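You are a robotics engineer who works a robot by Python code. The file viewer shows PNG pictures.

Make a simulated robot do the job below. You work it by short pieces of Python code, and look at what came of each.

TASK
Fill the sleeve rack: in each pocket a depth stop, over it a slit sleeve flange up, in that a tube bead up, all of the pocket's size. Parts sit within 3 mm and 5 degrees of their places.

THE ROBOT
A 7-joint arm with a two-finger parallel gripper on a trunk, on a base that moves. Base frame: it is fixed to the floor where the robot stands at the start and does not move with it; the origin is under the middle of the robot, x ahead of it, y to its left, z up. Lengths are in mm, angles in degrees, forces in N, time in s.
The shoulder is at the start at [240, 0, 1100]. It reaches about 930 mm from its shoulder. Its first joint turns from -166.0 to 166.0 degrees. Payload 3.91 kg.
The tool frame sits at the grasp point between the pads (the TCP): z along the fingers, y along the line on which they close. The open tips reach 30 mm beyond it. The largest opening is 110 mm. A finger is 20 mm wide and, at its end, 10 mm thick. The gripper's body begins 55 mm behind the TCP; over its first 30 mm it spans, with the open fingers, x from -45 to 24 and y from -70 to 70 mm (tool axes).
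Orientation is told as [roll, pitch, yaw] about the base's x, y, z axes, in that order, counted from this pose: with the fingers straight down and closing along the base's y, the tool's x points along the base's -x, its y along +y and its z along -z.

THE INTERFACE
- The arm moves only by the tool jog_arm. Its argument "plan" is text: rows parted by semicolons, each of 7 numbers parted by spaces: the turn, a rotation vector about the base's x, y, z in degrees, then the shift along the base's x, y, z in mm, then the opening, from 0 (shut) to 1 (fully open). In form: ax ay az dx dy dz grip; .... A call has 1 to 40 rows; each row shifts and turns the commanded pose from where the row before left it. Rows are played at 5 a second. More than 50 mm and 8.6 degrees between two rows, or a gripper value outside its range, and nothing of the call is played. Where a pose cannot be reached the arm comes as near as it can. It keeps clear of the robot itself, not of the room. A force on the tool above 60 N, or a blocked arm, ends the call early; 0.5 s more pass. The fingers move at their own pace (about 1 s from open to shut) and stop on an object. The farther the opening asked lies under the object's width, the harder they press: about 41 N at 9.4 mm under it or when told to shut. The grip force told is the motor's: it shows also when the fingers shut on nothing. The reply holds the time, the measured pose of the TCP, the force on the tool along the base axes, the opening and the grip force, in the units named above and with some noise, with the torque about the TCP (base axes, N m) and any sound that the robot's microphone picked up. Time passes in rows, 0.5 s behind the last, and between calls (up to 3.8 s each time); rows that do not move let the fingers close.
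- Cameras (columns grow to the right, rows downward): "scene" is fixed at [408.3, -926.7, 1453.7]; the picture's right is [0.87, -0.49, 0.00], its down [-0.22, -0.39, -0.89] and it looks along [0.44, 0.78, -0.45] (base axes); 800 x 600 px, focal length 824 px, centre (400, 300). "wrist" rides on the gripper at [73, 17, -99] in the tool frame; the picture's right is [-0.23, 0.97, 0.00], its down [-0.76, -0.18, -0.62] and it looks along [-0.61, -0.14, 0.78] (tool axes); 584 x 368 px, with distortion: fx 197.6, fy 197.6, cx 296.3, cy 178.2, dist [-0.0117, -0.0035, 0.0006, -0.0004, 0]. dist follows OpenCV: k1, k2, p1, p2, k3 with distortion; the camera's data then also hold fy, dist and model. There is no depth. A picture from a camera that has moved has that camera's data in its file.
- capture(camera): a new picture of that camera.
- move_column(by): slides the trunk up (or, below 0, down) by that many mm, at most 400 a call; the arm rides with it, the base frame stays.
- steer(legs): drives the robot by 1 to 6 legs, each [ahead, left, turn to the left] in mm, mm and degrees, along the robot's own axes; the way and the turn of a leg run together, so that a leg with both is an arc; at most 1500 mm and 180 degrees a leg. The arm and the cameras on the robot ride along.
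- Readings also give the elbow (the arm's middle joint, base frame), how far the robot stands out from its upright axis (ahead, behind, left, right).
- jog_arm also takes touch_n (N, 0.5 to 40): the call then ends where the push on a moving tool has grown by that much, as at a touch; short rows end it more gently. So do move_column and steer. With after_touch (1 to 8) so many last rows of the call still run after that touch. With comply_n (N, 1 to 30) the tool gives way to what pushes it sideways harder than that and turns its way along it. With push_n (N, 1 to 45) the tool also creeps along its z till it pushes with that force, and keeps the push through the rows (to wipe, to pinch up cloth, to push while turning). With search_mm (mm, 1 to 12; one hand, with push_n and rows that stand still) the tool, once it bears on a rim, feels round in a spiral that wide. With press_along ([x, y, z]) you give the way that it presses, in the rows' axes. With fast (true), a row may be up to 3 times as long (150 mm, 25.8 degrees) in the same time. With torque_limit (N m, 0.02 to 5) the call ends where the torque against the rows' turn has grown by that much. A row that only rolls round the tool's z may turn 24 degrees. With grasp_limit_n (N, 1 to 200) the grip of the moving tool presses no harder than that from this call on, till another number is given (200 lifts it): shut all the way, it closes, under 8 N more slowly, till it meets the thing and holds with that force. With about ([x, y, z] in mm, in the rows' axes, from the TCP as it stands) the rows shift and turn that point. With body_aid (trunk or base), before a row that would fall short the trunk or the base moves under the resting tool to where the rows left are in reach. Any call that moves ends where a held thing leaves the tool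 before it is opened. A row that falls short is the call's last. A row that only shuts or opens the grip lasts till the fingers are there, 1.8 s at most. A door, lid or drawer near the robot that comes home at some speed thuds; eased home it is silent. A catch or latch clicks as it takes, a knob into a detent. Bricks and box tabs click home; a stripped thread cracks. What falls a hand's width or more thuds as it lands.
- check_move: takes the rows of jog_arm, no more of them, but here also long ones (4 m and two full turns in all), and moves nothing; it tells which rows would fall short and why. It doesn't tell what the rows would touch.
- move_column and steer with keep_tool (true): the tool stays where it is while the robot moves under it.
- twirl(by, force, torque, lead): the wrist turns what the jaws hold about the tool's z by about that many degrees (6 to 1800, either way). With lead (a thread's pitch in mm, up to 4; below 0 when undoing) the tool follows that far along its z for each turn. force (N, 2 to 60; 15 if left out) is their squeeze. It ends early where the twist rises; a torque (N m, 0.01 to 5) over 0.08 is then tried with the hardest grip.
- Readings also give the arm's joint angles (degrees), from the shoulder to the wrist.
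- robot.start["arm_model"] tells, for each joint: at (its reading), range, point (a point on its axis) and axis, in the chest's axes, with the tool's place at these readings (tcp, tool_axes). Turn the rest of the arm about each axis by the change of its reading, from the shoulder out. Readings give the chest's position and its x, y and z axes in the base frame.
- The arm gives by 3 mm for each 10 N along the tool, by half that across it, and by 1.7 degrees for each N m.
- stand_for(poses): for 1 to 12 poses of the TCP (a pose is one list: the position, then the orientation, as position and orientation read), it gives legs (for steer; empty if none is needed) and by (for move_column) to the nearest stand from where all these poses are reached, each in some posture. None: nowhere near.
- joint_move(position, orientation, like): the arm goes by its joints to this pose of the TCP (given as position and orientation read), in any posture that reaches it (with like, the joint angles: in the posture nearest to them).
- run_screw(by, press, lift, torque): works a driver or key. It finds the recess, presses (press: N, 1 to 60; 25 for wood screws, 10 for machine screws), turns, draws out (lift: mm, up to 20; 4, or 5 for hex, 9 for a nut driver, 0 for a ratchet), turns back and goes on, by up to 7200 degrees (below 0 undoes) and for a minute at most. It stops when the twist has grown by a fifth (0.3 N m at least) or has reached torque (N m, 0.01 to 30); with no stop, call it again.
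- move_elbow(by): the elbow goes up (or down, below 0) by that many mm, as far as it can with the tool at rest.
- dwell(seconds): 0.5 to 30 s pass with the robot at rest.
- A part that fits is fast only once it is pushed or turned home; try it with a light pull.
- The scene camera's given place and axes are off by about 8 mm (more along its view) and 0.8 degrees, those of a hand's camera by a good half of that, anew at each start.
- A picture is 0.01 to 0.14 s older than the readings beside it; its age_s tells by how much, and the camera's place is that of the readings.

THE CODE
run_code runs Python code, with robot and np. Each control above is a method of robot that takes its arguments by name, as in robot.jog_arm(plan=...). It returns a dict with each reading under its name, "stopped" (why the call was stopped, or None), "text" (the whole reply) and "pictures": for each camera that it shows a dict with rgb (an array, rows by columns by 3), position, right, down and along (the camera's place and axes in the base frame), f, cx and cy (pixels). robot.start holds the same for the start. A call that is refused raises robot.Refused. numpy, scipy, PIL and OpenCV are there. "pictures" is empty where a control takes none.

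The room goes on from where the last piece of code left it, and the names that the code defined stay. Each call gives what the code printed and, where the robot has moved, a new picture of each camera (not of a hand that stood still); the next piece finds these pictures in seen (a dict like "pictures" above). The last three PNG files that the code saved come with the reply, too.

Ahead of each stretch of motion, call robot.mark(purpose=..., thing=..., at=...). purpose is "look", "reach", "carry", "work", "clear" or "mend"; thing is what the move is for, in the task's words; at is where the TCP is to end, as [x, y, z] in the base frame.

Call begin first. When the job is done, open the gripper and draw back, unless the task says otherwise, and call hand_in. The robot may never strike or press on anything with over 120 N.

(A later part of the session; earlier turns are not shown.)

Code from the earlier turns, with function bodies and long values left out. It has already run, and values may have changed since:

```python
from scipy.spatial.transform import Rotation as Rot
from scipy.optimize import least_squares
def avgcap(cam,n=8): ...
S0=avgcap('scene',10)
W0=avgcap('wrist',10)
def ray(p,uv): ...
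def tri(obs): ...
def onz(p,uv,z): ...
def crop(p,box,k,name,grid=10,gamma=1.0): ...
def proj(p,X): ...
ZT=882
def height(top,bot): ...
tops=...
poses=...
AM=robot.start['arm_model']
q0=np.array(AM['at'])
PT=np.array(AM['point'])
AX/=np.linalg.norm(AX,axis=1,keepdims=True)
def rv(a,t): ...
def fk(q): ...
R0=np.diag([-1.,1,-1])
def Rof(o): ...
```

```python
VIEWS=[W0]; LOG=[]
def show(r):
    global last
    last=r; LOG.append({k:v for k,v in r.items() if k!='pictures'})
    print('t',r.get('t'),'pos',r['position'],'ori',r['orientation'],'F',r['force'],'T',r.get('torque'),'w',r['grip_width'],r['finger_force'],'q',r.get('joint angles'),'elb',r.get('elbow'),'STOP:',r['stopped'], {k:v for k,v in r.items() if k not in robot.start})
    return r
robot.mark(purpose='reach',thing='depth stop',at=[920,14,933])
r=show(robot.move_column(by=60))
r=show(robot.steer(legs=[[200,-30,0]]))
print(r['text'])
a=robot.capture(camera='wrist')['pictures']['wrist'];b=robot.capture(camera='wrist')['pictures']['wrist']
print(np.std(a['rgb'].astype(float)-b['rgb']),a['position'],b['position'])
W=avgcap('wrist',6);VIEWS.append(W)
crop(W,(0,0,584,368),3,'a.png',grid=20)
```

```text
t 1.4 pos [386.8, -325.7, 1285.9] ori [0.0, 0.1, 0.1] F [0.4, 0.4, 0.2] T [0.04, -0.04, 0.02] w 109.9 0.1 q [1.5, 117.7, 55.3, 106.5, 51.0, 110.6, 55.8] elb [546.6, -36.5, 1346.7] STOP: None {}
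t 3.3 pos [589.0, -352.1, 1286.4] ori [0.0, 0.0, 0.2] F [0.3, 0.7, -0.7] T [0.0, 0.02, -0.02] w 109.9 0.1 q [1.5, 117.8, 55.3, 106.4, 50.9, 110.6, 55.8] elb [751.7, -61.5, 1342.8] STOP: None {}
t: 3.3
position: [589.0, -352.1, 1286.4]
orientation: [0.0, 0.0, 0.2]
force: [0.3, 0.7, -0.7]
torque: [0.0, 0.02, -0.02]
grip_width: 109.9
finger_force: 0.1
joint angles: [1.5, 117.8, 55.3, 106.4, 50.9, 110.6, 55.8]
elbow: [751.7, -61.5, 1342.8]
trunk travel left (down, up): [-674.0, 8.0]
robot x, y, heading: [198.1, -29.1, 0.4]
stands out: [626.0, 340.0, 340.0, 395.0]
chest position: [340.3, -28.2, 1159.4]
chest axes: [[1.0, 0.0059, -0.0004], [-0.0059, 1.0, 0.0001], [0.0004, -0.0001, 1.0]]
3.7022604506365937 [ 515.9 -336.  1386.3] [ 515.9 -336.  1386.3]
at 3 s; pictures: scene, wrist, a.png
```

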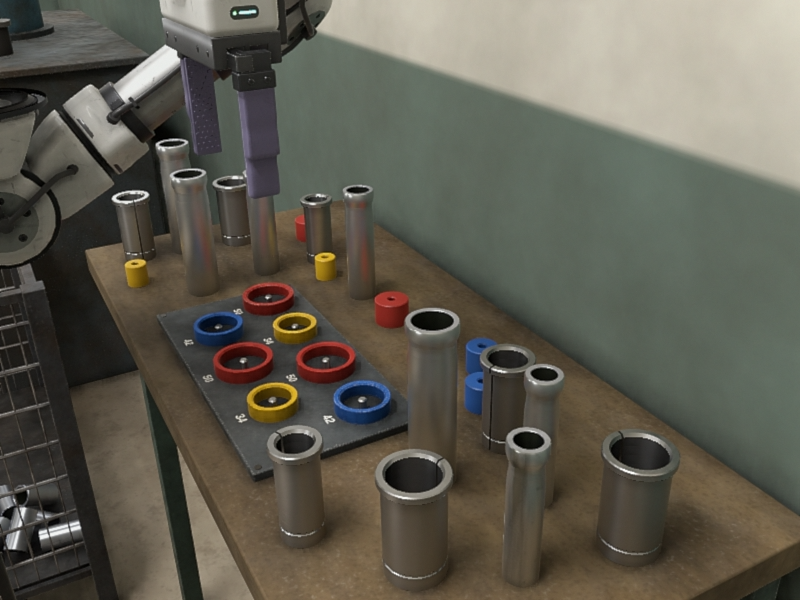

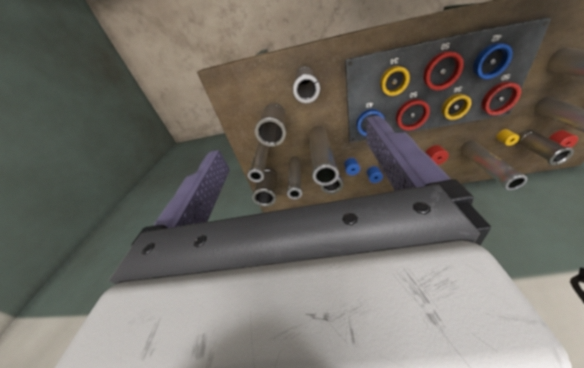

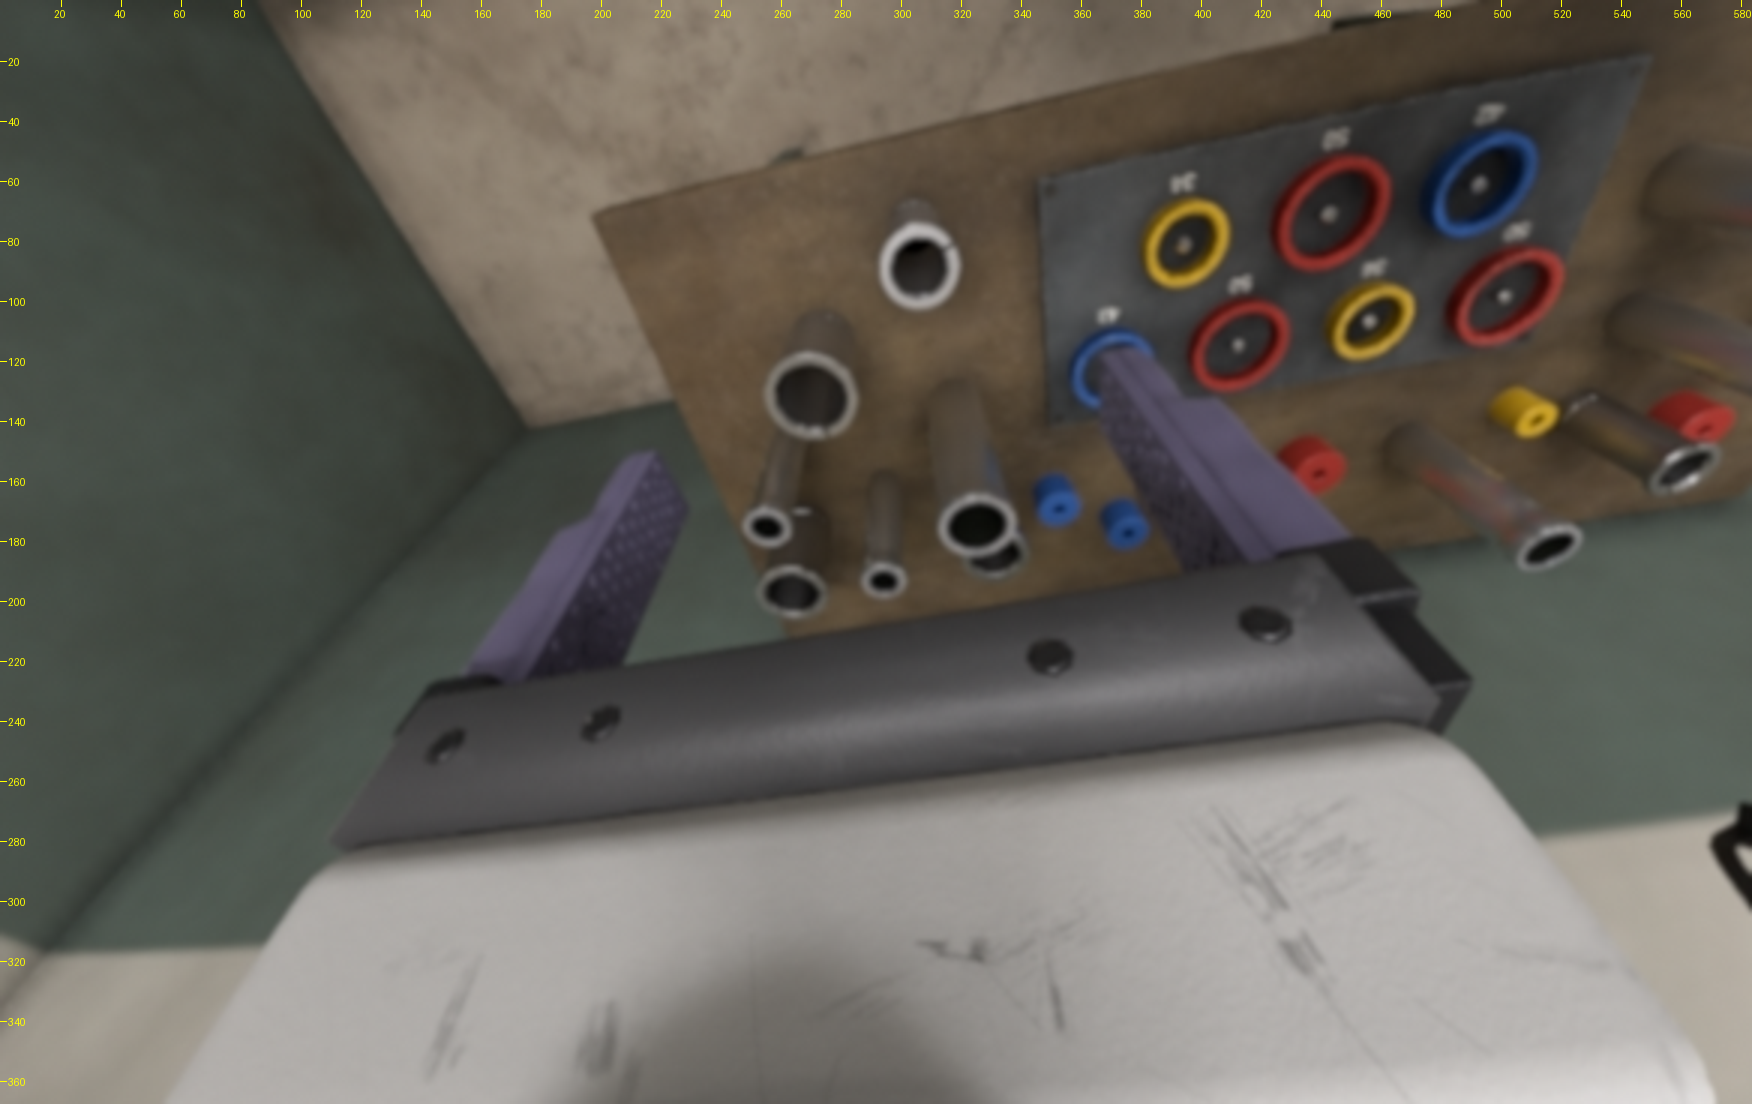

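```python
W['read']=LOG[-1]; W0['read']={k:v for k,v in robot.start.items() if k!='pictures'}
S1=avgcap('scene',4);S1['read']=LOG[-1];SV=[S1]
crop(S1,(140,0,340,210),6,'a.png',gamma=.7)
def Rb(o): return Rot.from_euler('xyz',o,degrees=True)
cmd={'p':np.array(last['position'],float),'R':Rb(last['orientation']),'g':1.0}
def rows_from(pts,Rs,gs,p=None,R=None):
    p=cmd['p'] if p is None else p; R=cmd['R'] if R is None else R
    out=[]
    for P,Q,g in zip(pts,Rs,gs):
        w=(Q*R.inv()).as_rotvec(degrees=True);d=np.array(P)-p
        out.append(' '.join('%.3f'%v for v in [*w,*d,g]));p=np.array(P);R=Q
    return '; '.join(out)
def line(P,yaw,g=None,step=40,rstep=7.5,n=None):
    P=np.array(P,float);Q=Rb([0,0,yaw]) if np.isscalar(yaw) else yaw
    w=(Q*cmd['R'].inv()).as_rotvec(degrees=True);d=P-cmd['p']
    n=n or int(max(1,np.ceil(np.linalg.norm(d)/step),np.ceil(np.linalg.norm(w)/rstep)))
    ts=np.arange(1,n+1)/n
    return [cmd['p']+d*t for t in ts],[Rot.from_rotvec(w*t,degrees=True)*cmd['R'] for t in ts],[cmd['g'] if g is None else g]*n
def play(path,**kw):
    r=robot.jog_arm(plan=rows_from(*path),**kw);show(r)
    if r['stopped'] is None: cmd.update(p=np.array(path[0][-1],float),R=path[1][-1],g=path[2][-1])
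    else: cmd.update(p=np.array(r['position'],float),R=Rb(r['orientation']),g=path[2][-1]);print(r['text'])
    return r
def look(n=6,name='a.png',k=3):
    W=avgcap('wrist',n);W['read']=LOG[-1];W.pop('reads');W['rgb']=W['rgb'].astype(np.float32);VIEWS.append(W);W['id']=len(VIEWS)-1
    if name: crop(W,(0,0,584,368),k,name,grid=20)
    return W
print(robot.check_move(plan=rows_from(*line([920,14,1150],0)))['text'])
```

```text
every row is in reach
at 3 s; pictures: scene, wrist, a.png
```

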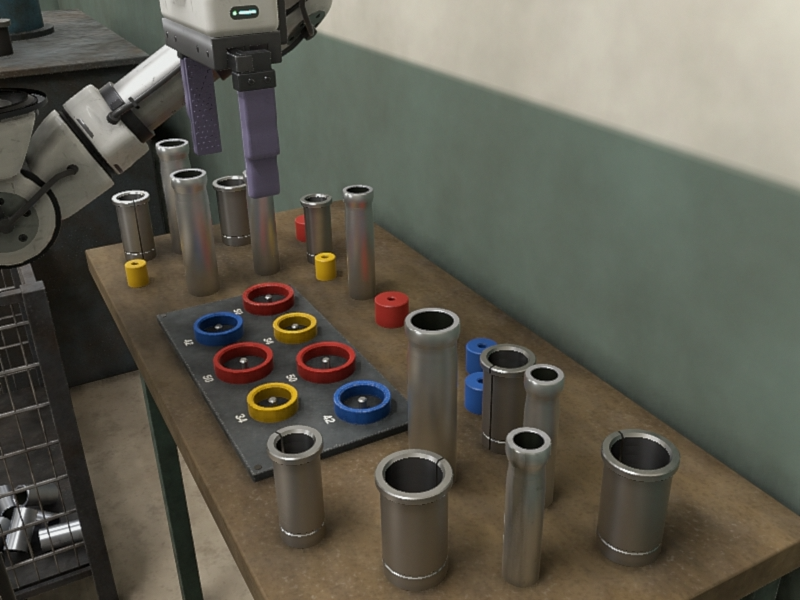

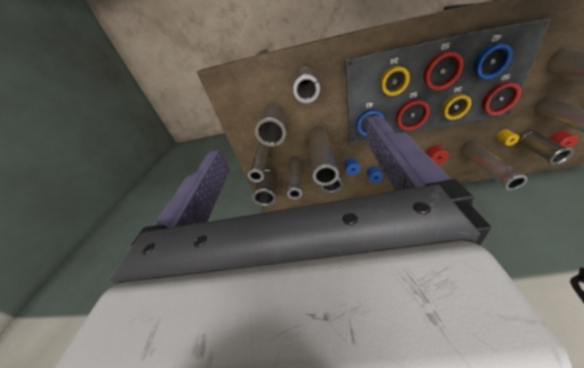

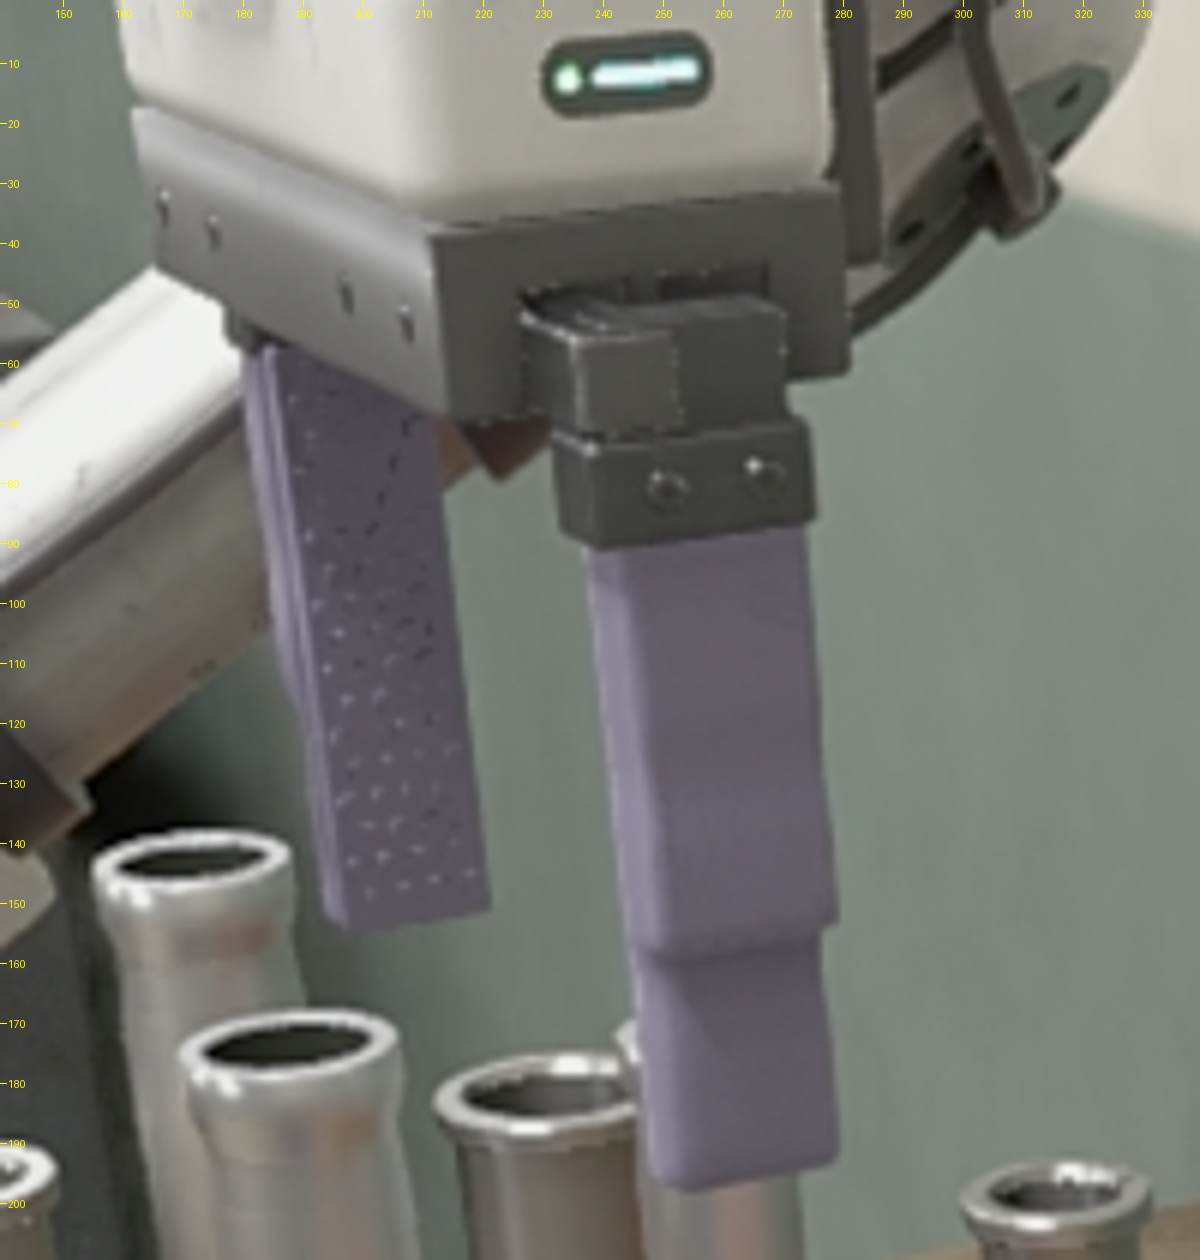

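```python
def slook(n=3):
    S=avgcap('scene',n);S['read']=LOG[-1];S.pop('reads');S['rgb']=S['rgb'].astype(np.float32);SV.append(S);return S
robot.mark(purpose='reach',thing='depth stop',at=[920,14,933])
play(line([720,-207,1215],20));look(name='a.png');slook()
play(line([830,-86,1160],35));look(name='b.png');S=slook()
```

```text
t 5.0 pos [719.5, -208.1, 1215.1] ori [-0.1, -0.1, 19.9] F [0.3, -0.6, -0.1] T [0.04, 0.01, 0.0] w 109.9 0.0 q [-32.6, 108.1, 55.6, 120.0, 55.6, 107.9, 61.7] elb [738.5, 128.0, 1290.0] STOP: None {"joints allow a turn about the tool's z of": [110.0, -240.0]}
t 6.5 pos [829.9, -86.3, 1160.2] ori [0.0, -0.1, 35.0] F [-0.4, -0.8, 0.3] T [0.01, -0.02, -0.01] w 109.9 0.0 q [-53.6, 107.9, 68.2, 115.6, 64.1, 100.8, 77.5] elb [665.5, 229.7, 1282.4] STOP: None {"joints allow a turn about the tool's z of": [100.0, -250.0]}
at 7 s; pictures: scene, wrist, a.png, b.png
```

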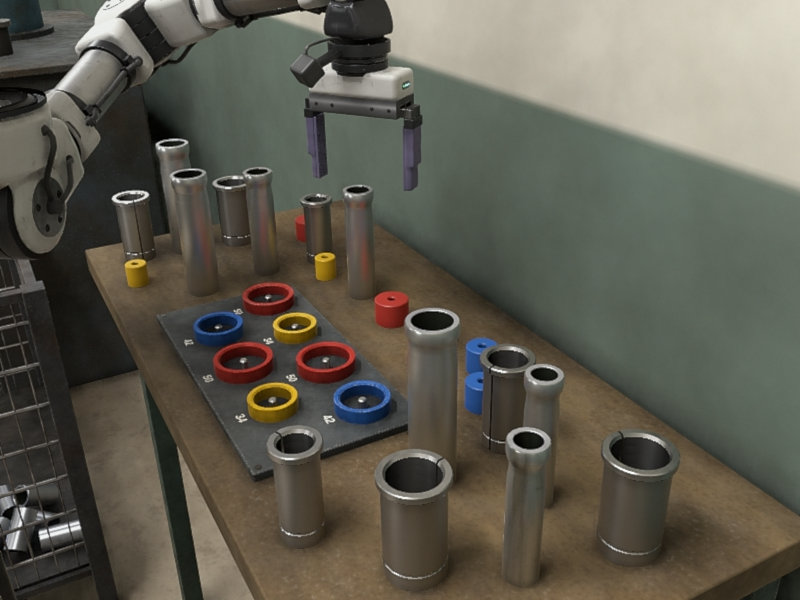

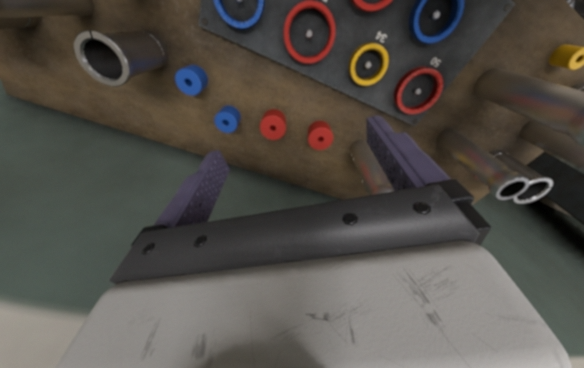

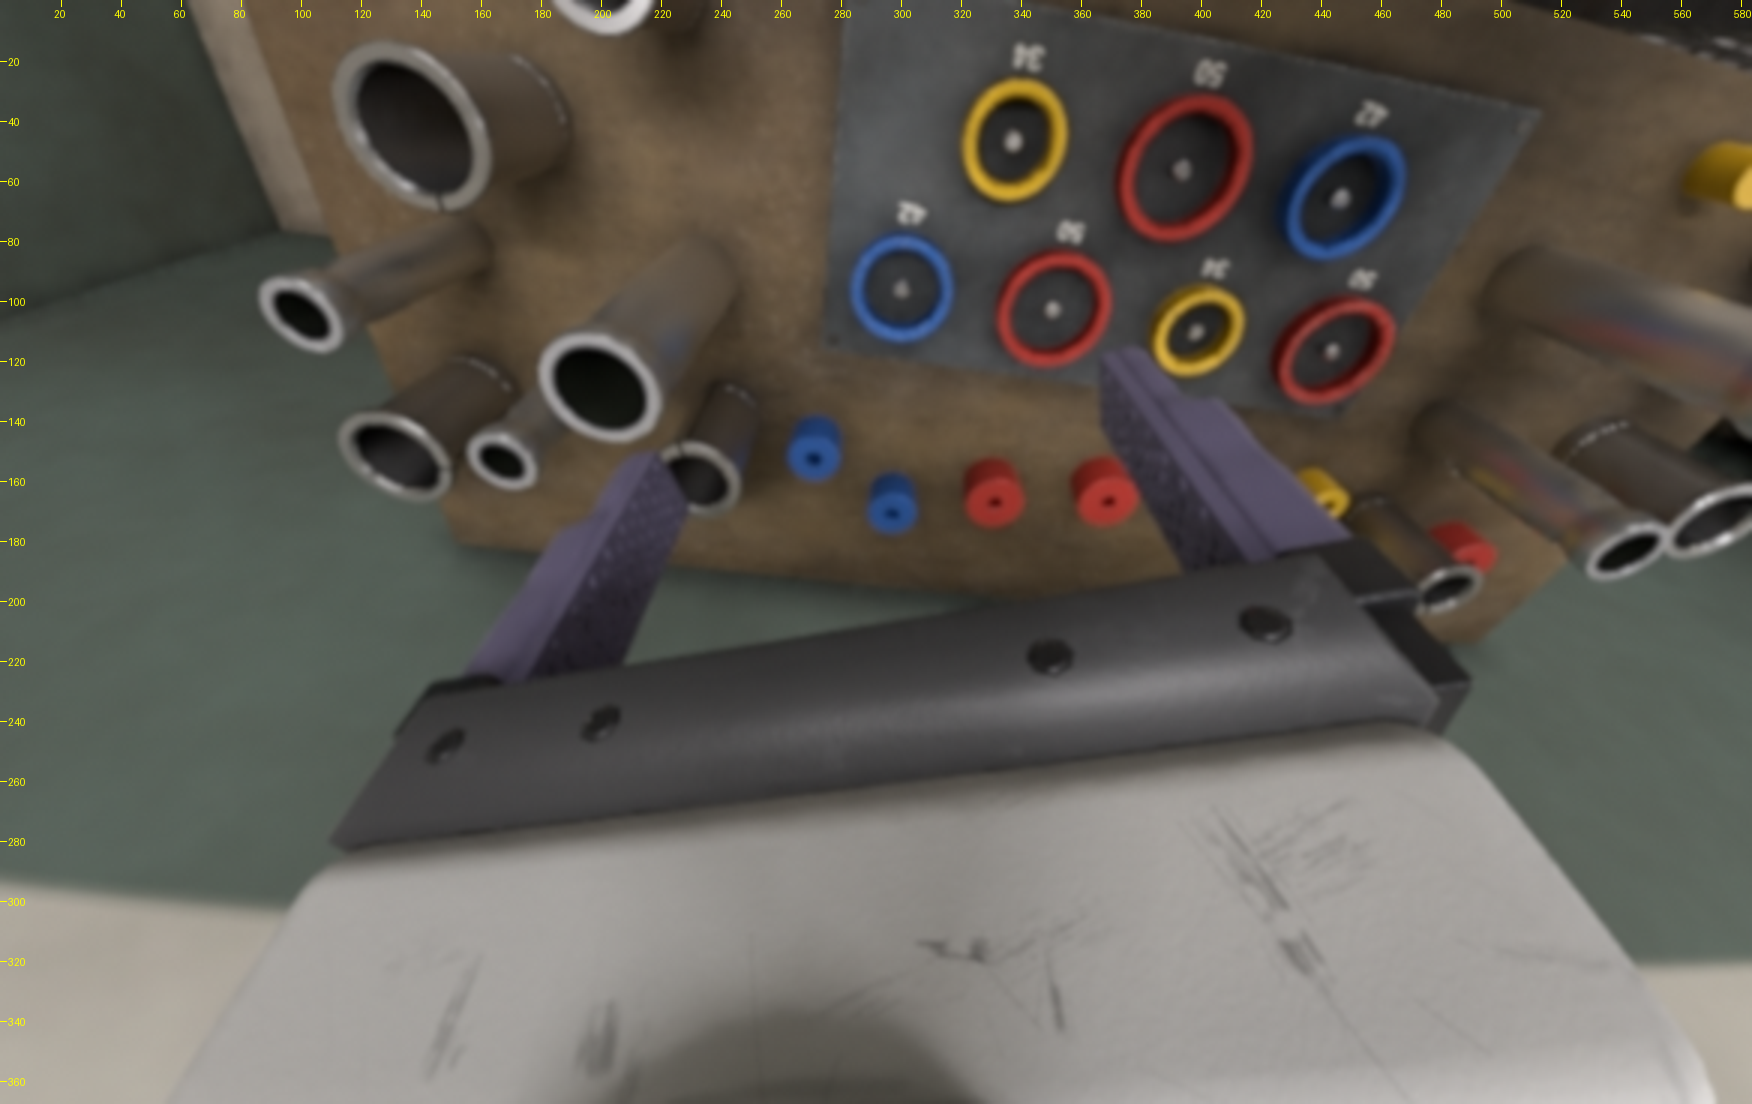

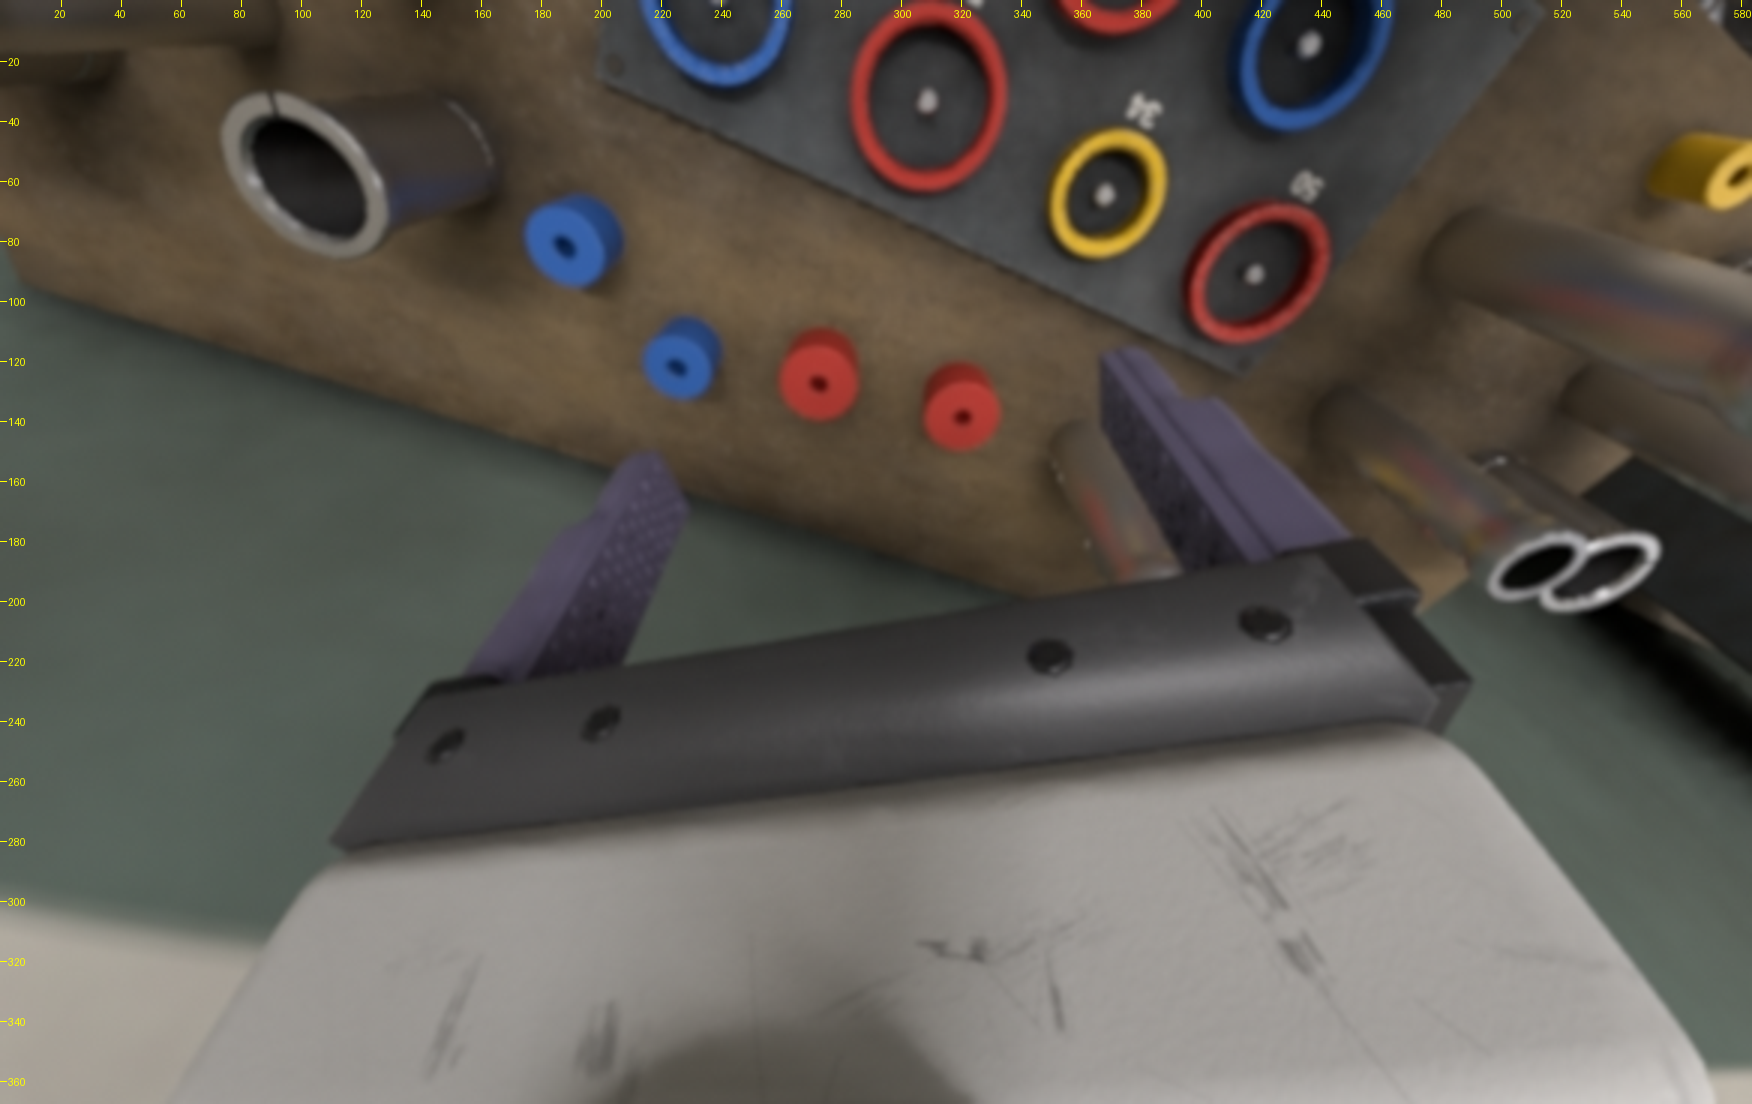

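```python
play(line([917,10,1095],45,g=76/110));look(name='a.png');S=slook()
crop(SV[2],(270,0,450,200),6,'b.png',gamma=.7)
crop(S,(280,0,460,220),6,'c.png',gamma=.7)
```

```text
t 7.9 pos [917.2, 9.3, 1094.2] ori [0.1, 0.1, 45.1] F [-0.6, -0.8, 0.2] T [0.01, -0.02, -0.02] w 76.0 0.0 q [-57.6, 101.5, 78.3, 104.0, 75.8, 98.4, 86.7] elb [655.7, 250.7, 1236.8] STOP: None {"joints allow a turn about the tool's z of": [80.0, -260.0]}
at 8 s; pictures: scene, wrist, a.png, b.png, c.png
```

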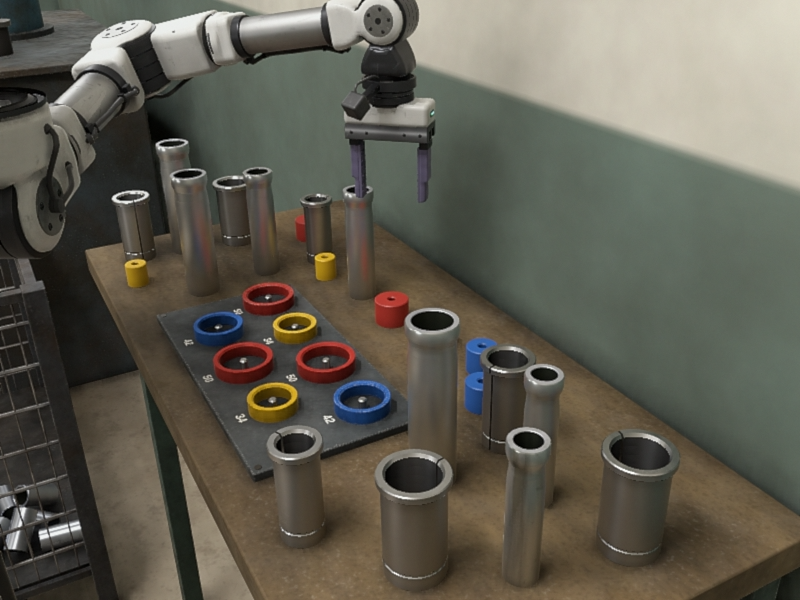

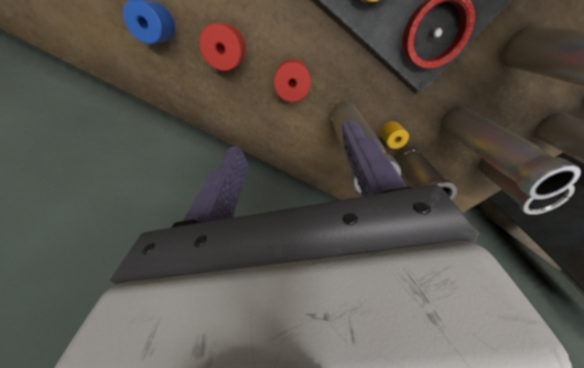

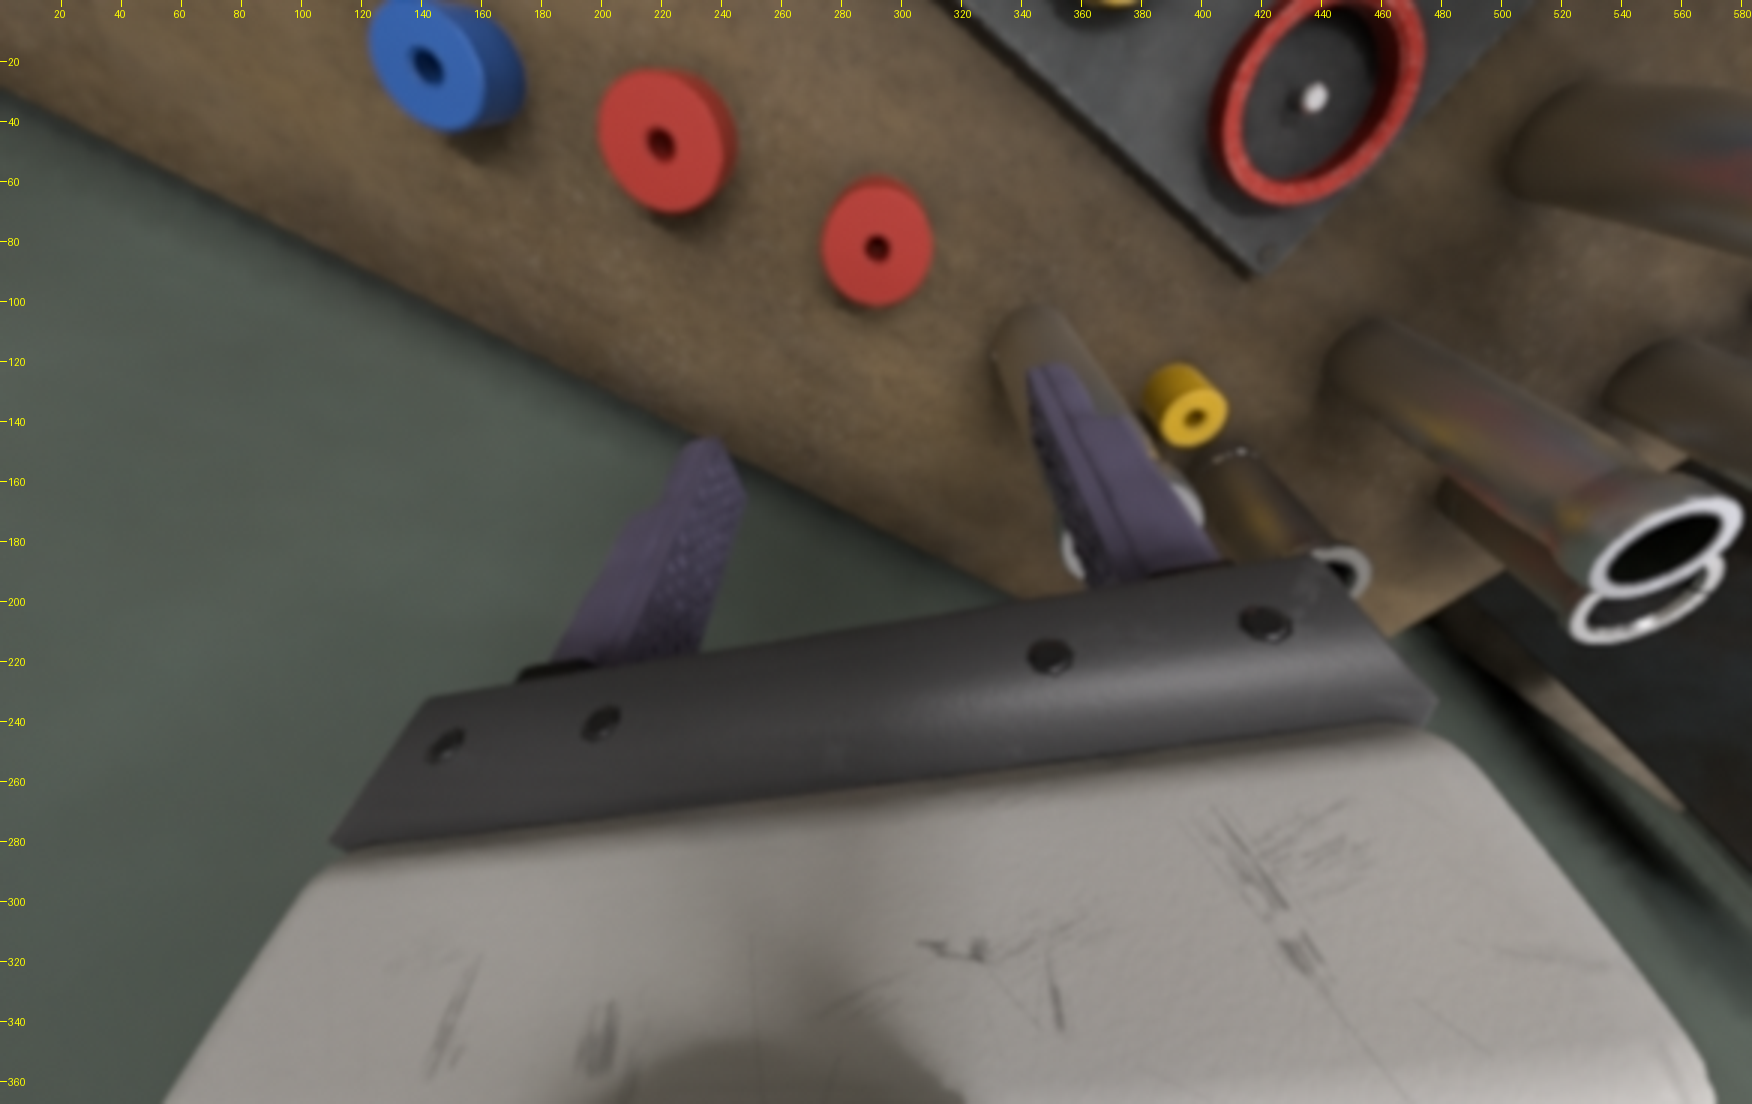

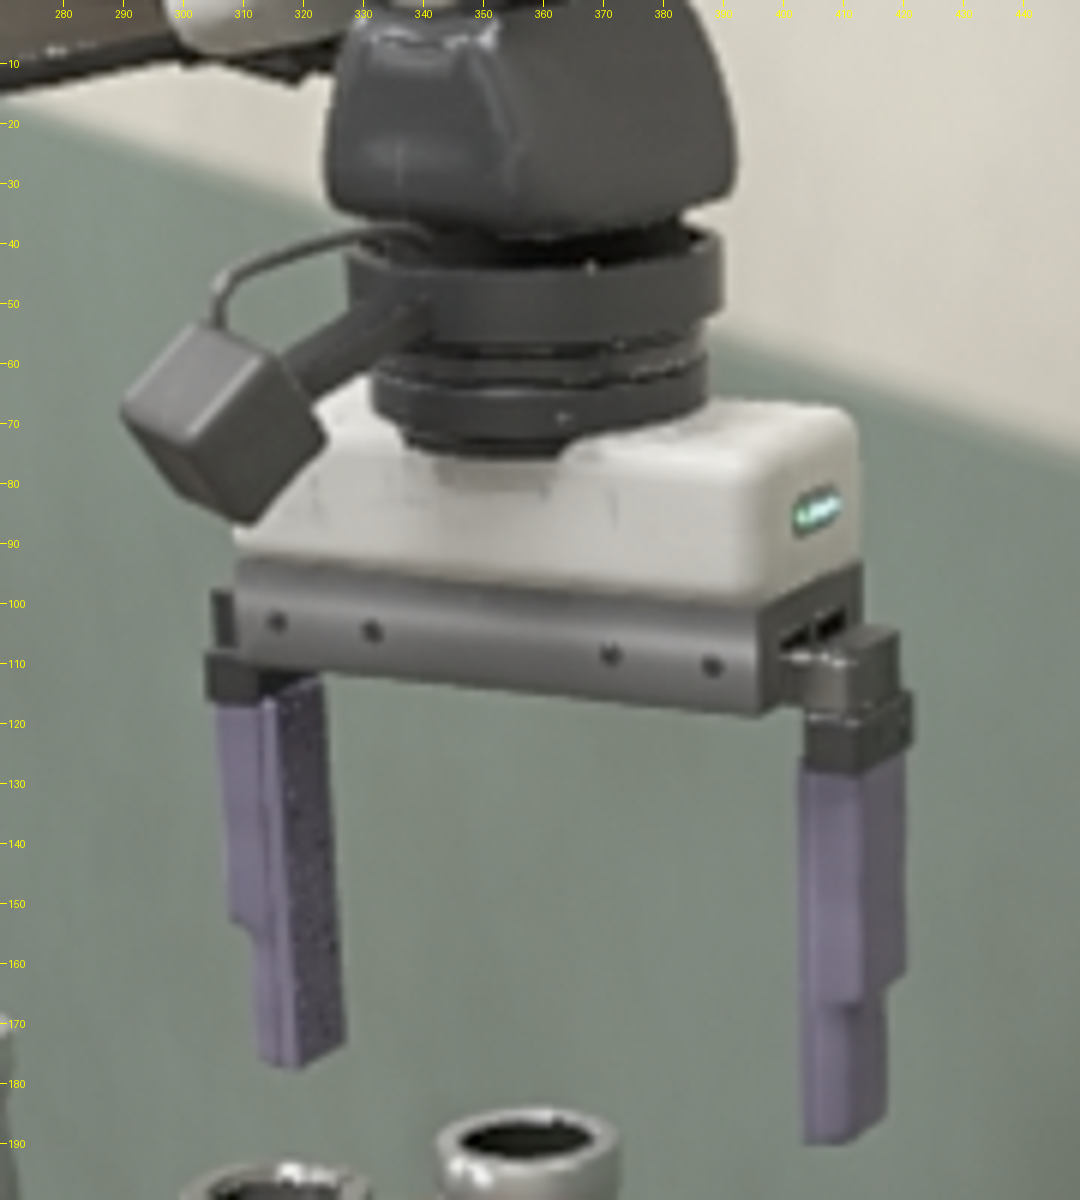

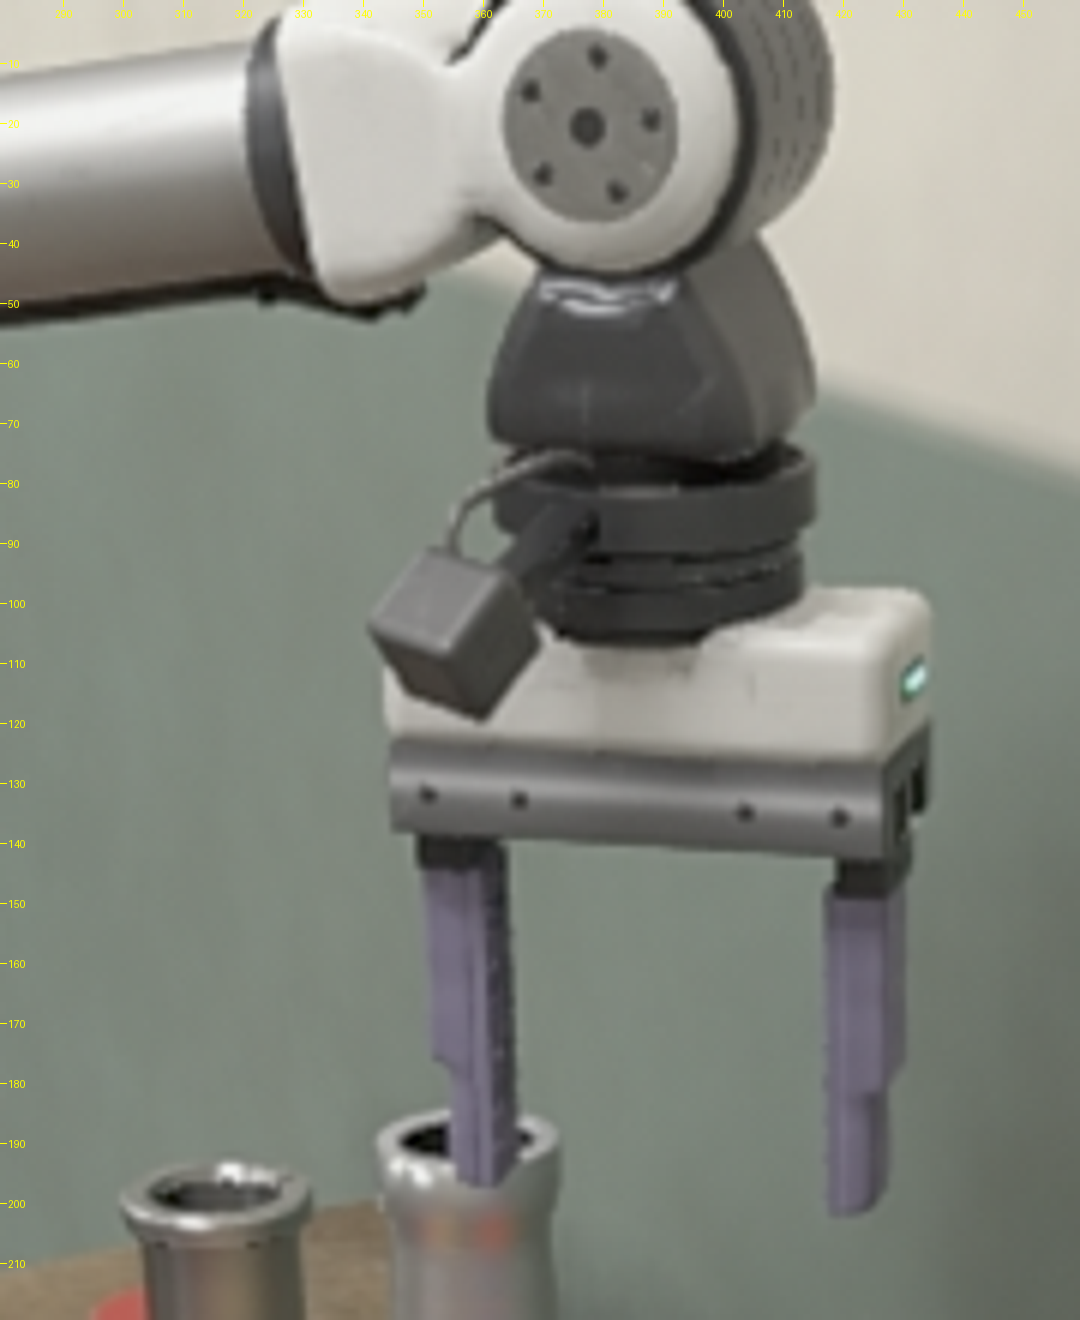

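```python
man={0:dict(P3=(1414,463),P7=(1442,535),Se=(940,565),Y2=(1474,617),Sc=(1598,676),P4=(1103,585)),
1:dict(P1=(1184,245),P2=(1330,213),P3=(1480,184),P5=(1238,345),P6=(1370,321),P7=(1505,296),Se=(920,266),Sf=(811,395),Tg=(768,527),Sg=(792,593),Tf=(884,581),Te=(977,525),B2=(1059,508),B1=(1128,532),R2=(1319,472),Td=(1550,547),Y2=(1536,418),Sc=(1683,468),R1=(1706,427)),
2:dict(P1=(1013,141),P2=(1182,169),P3=(1341,198),P4=(901,289),P5=(1053,309),P6=(1196,331),P7=(1332,351),Sf=(413,129),Tg=(301,314),Te=(601,389),Sg=(394,456),Tf=(502,461),B2=(813,458),B1=(892,513),R3=(995,501),R2=(1108,501),Sc=(1448,589),Tc=(1626,553)),
3:dict(P5=(927,101),P6=(1105,194),P7=(1255,273),P3=(1310,44),Sd=(307,177),B2=(565,245),B1=(677,367),R3=(819,383),R2=(962,416),Tc=(1538,566),Sb=(1600,573),Y1=(1740,176)),
4:dict(B1=(428,66),R3=(660,144),R2=(877,248),P7=(1316,97),Y2=(1195,418),Tc=(1664,549))}
sman={k:v[0] for k,v in tops.items() if k!='R1'}
sman.update(P1=(272,400),P2=(243.3,360.3),P3=(218,326.3),P4=(362,399.7),P5=(325.3,360),P6=(294.4,325.7),P7=(267.6,296.5))
def blob(p,uv,sign,rad):
    g=p['rgb'].mean(2)*sign;u,v=uv
    for it in range(8):
        y,x=np.mgrid[max(0,int(v-rad-2)):min(g.shape[0],int(v+rad+3)),max(0,int(u-rad-2)):min(g.shape[1],int(u+rad+3))]
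        d=np.hypot(x-u,y-v);a=g[y,x];bg=np.median(a[(d>rad-.8)&(d<rad+.8)]);pk=a[d<rad*.6].max()
        w=np.clip(a-(bg+.35*(pk-bg)),0,.4*(pk-bg))*(d<rad);u,v=(w*x).sum()/w.sum(),(w*y).sum()/w.sum()
    return np.array([u,v])
OBS={}  # (view id,name)->(uv,sigma)
for i,m in man.items():
    for k,uv in m.items():
        uv=np.array(uv)/3-.5+.17;sg=.6
        if k[0]=='P': uv=blob(VIEWS[i],uv,1,6 if i>1 else 4.5);sg=.35
        if k[0] in 'RB' and i>1: uv=blob(VIEWS[i],uv,-1,[0,0,4.5,6,8][i]);sg=.25
        OBS[(i,k)]=(uv,sg)
for k,uv in sman.items(): OBS[('s',k)]=(np.array(uv),.6)
# screws on the hand: order +y..-y
scrW=[blob(VIEWS[4],np.array(x)/3-.5,-1,11) for x in [(1266,624),(1050,657),(601,723),(447,745)]]
scrS={0:[(167,33.5),(175.1,38),(197.3,48.7),(207.2,53.3)],2:[(315.7,103.1),(331.4,104.8),(371.4,108.6),(388.2,110.6)],3:[(350.9,131.9),(365.9,132.8),(403.7,134.9),(419.3,135.8)]}
for i in scrS: 
    n=[blob(SV[i],x,-1,3.2) for x in scrS[i]];print(np.array(n)-scrS[i]);scrS[i]=n
print(scrW)
def Rc(p): 
    M=np.stack([p['right'],p['down'],p['along']],1);U,_,V=np.linalg.svd(M);return U@V
# nominal mount
mt=[];mr=[]
for V in VIEWS:
    Rt=Rof(V['read']['orientation']);mt.append(Rt.T@(V['position']-V['read']['position']));mr.append(Rt.T@Rc(V))
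print(np.array(mt));MT=np.mean(mt,0);MR=Rot.from_matrix(np.array(mr)).mean().as_matrix()
print([(Rot.from_matrix(MR.T@m)).as_rotvec(degrees=True) for m in mr])
for L in LOG:
    p,R,_,_=fk(np.array(L['joint angles']));C=np.array(L['chest axes']).T
    print(C@p+L['chest position']-L['position'],L['chest position'],L['robot x, y, heading'])
```

```text
[[-0.21  1.62]
 [ 0.27  1.41]
 [ 0.14  0.77]
 [ 0.33  1.18]]
[[ 0.21  0.37]
 [ 0.29  0.29]
 [-0.17  0.42]
 [ 0.02  0.33]]
[[0.02 0.53]
 [0.23 0.49]
 [0.05 0.55]
 [0.15 0.39]]
[array([420.11, 206.66]), array([348.96, 217.63]), array([200.08, 239.81]), array([148.59, 247.11])]
[[ 73.34  16.53 -99.37]
 [ 73.04  16.36 -99.9 ]
 [ 73.07  18.15 -98.26]
 [ 73.3   17.99 -97.43]
 [ 72.27  15.43 -97.95]]
[array([-0.1 , -0.06,  0.11]), array([ 0.01,  0.09, -0.14]), array([ 0.04,  0.  , -0.15]), array([ 0.13, -0.06,  0.15]), array([-0.08,  0.02,  0.03])]
[-0.17  1.02  1.42] [140.3, 0.1, 1160.0] [4.3, 3.0, 0.0]
[-0.63  0.51  0.86] [340.3, -28.2, 1159.4] [198.1, -29.1, 0.4]
[-1.31  1.19  0.26] [340.4, -28.4, 1159.1] [198.6, -29.2, 0.4]
[-0.8   0.81 -0.17] [340.4, -28.4, 1159.8] [198.5, -29.2, 0.4]
[0.25 0.11 0.13] [340.3, -28.4, 1159.8] [198.5, -29.2, 0.4]
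at 8 s; pictures: none, as the robot has not moved
```

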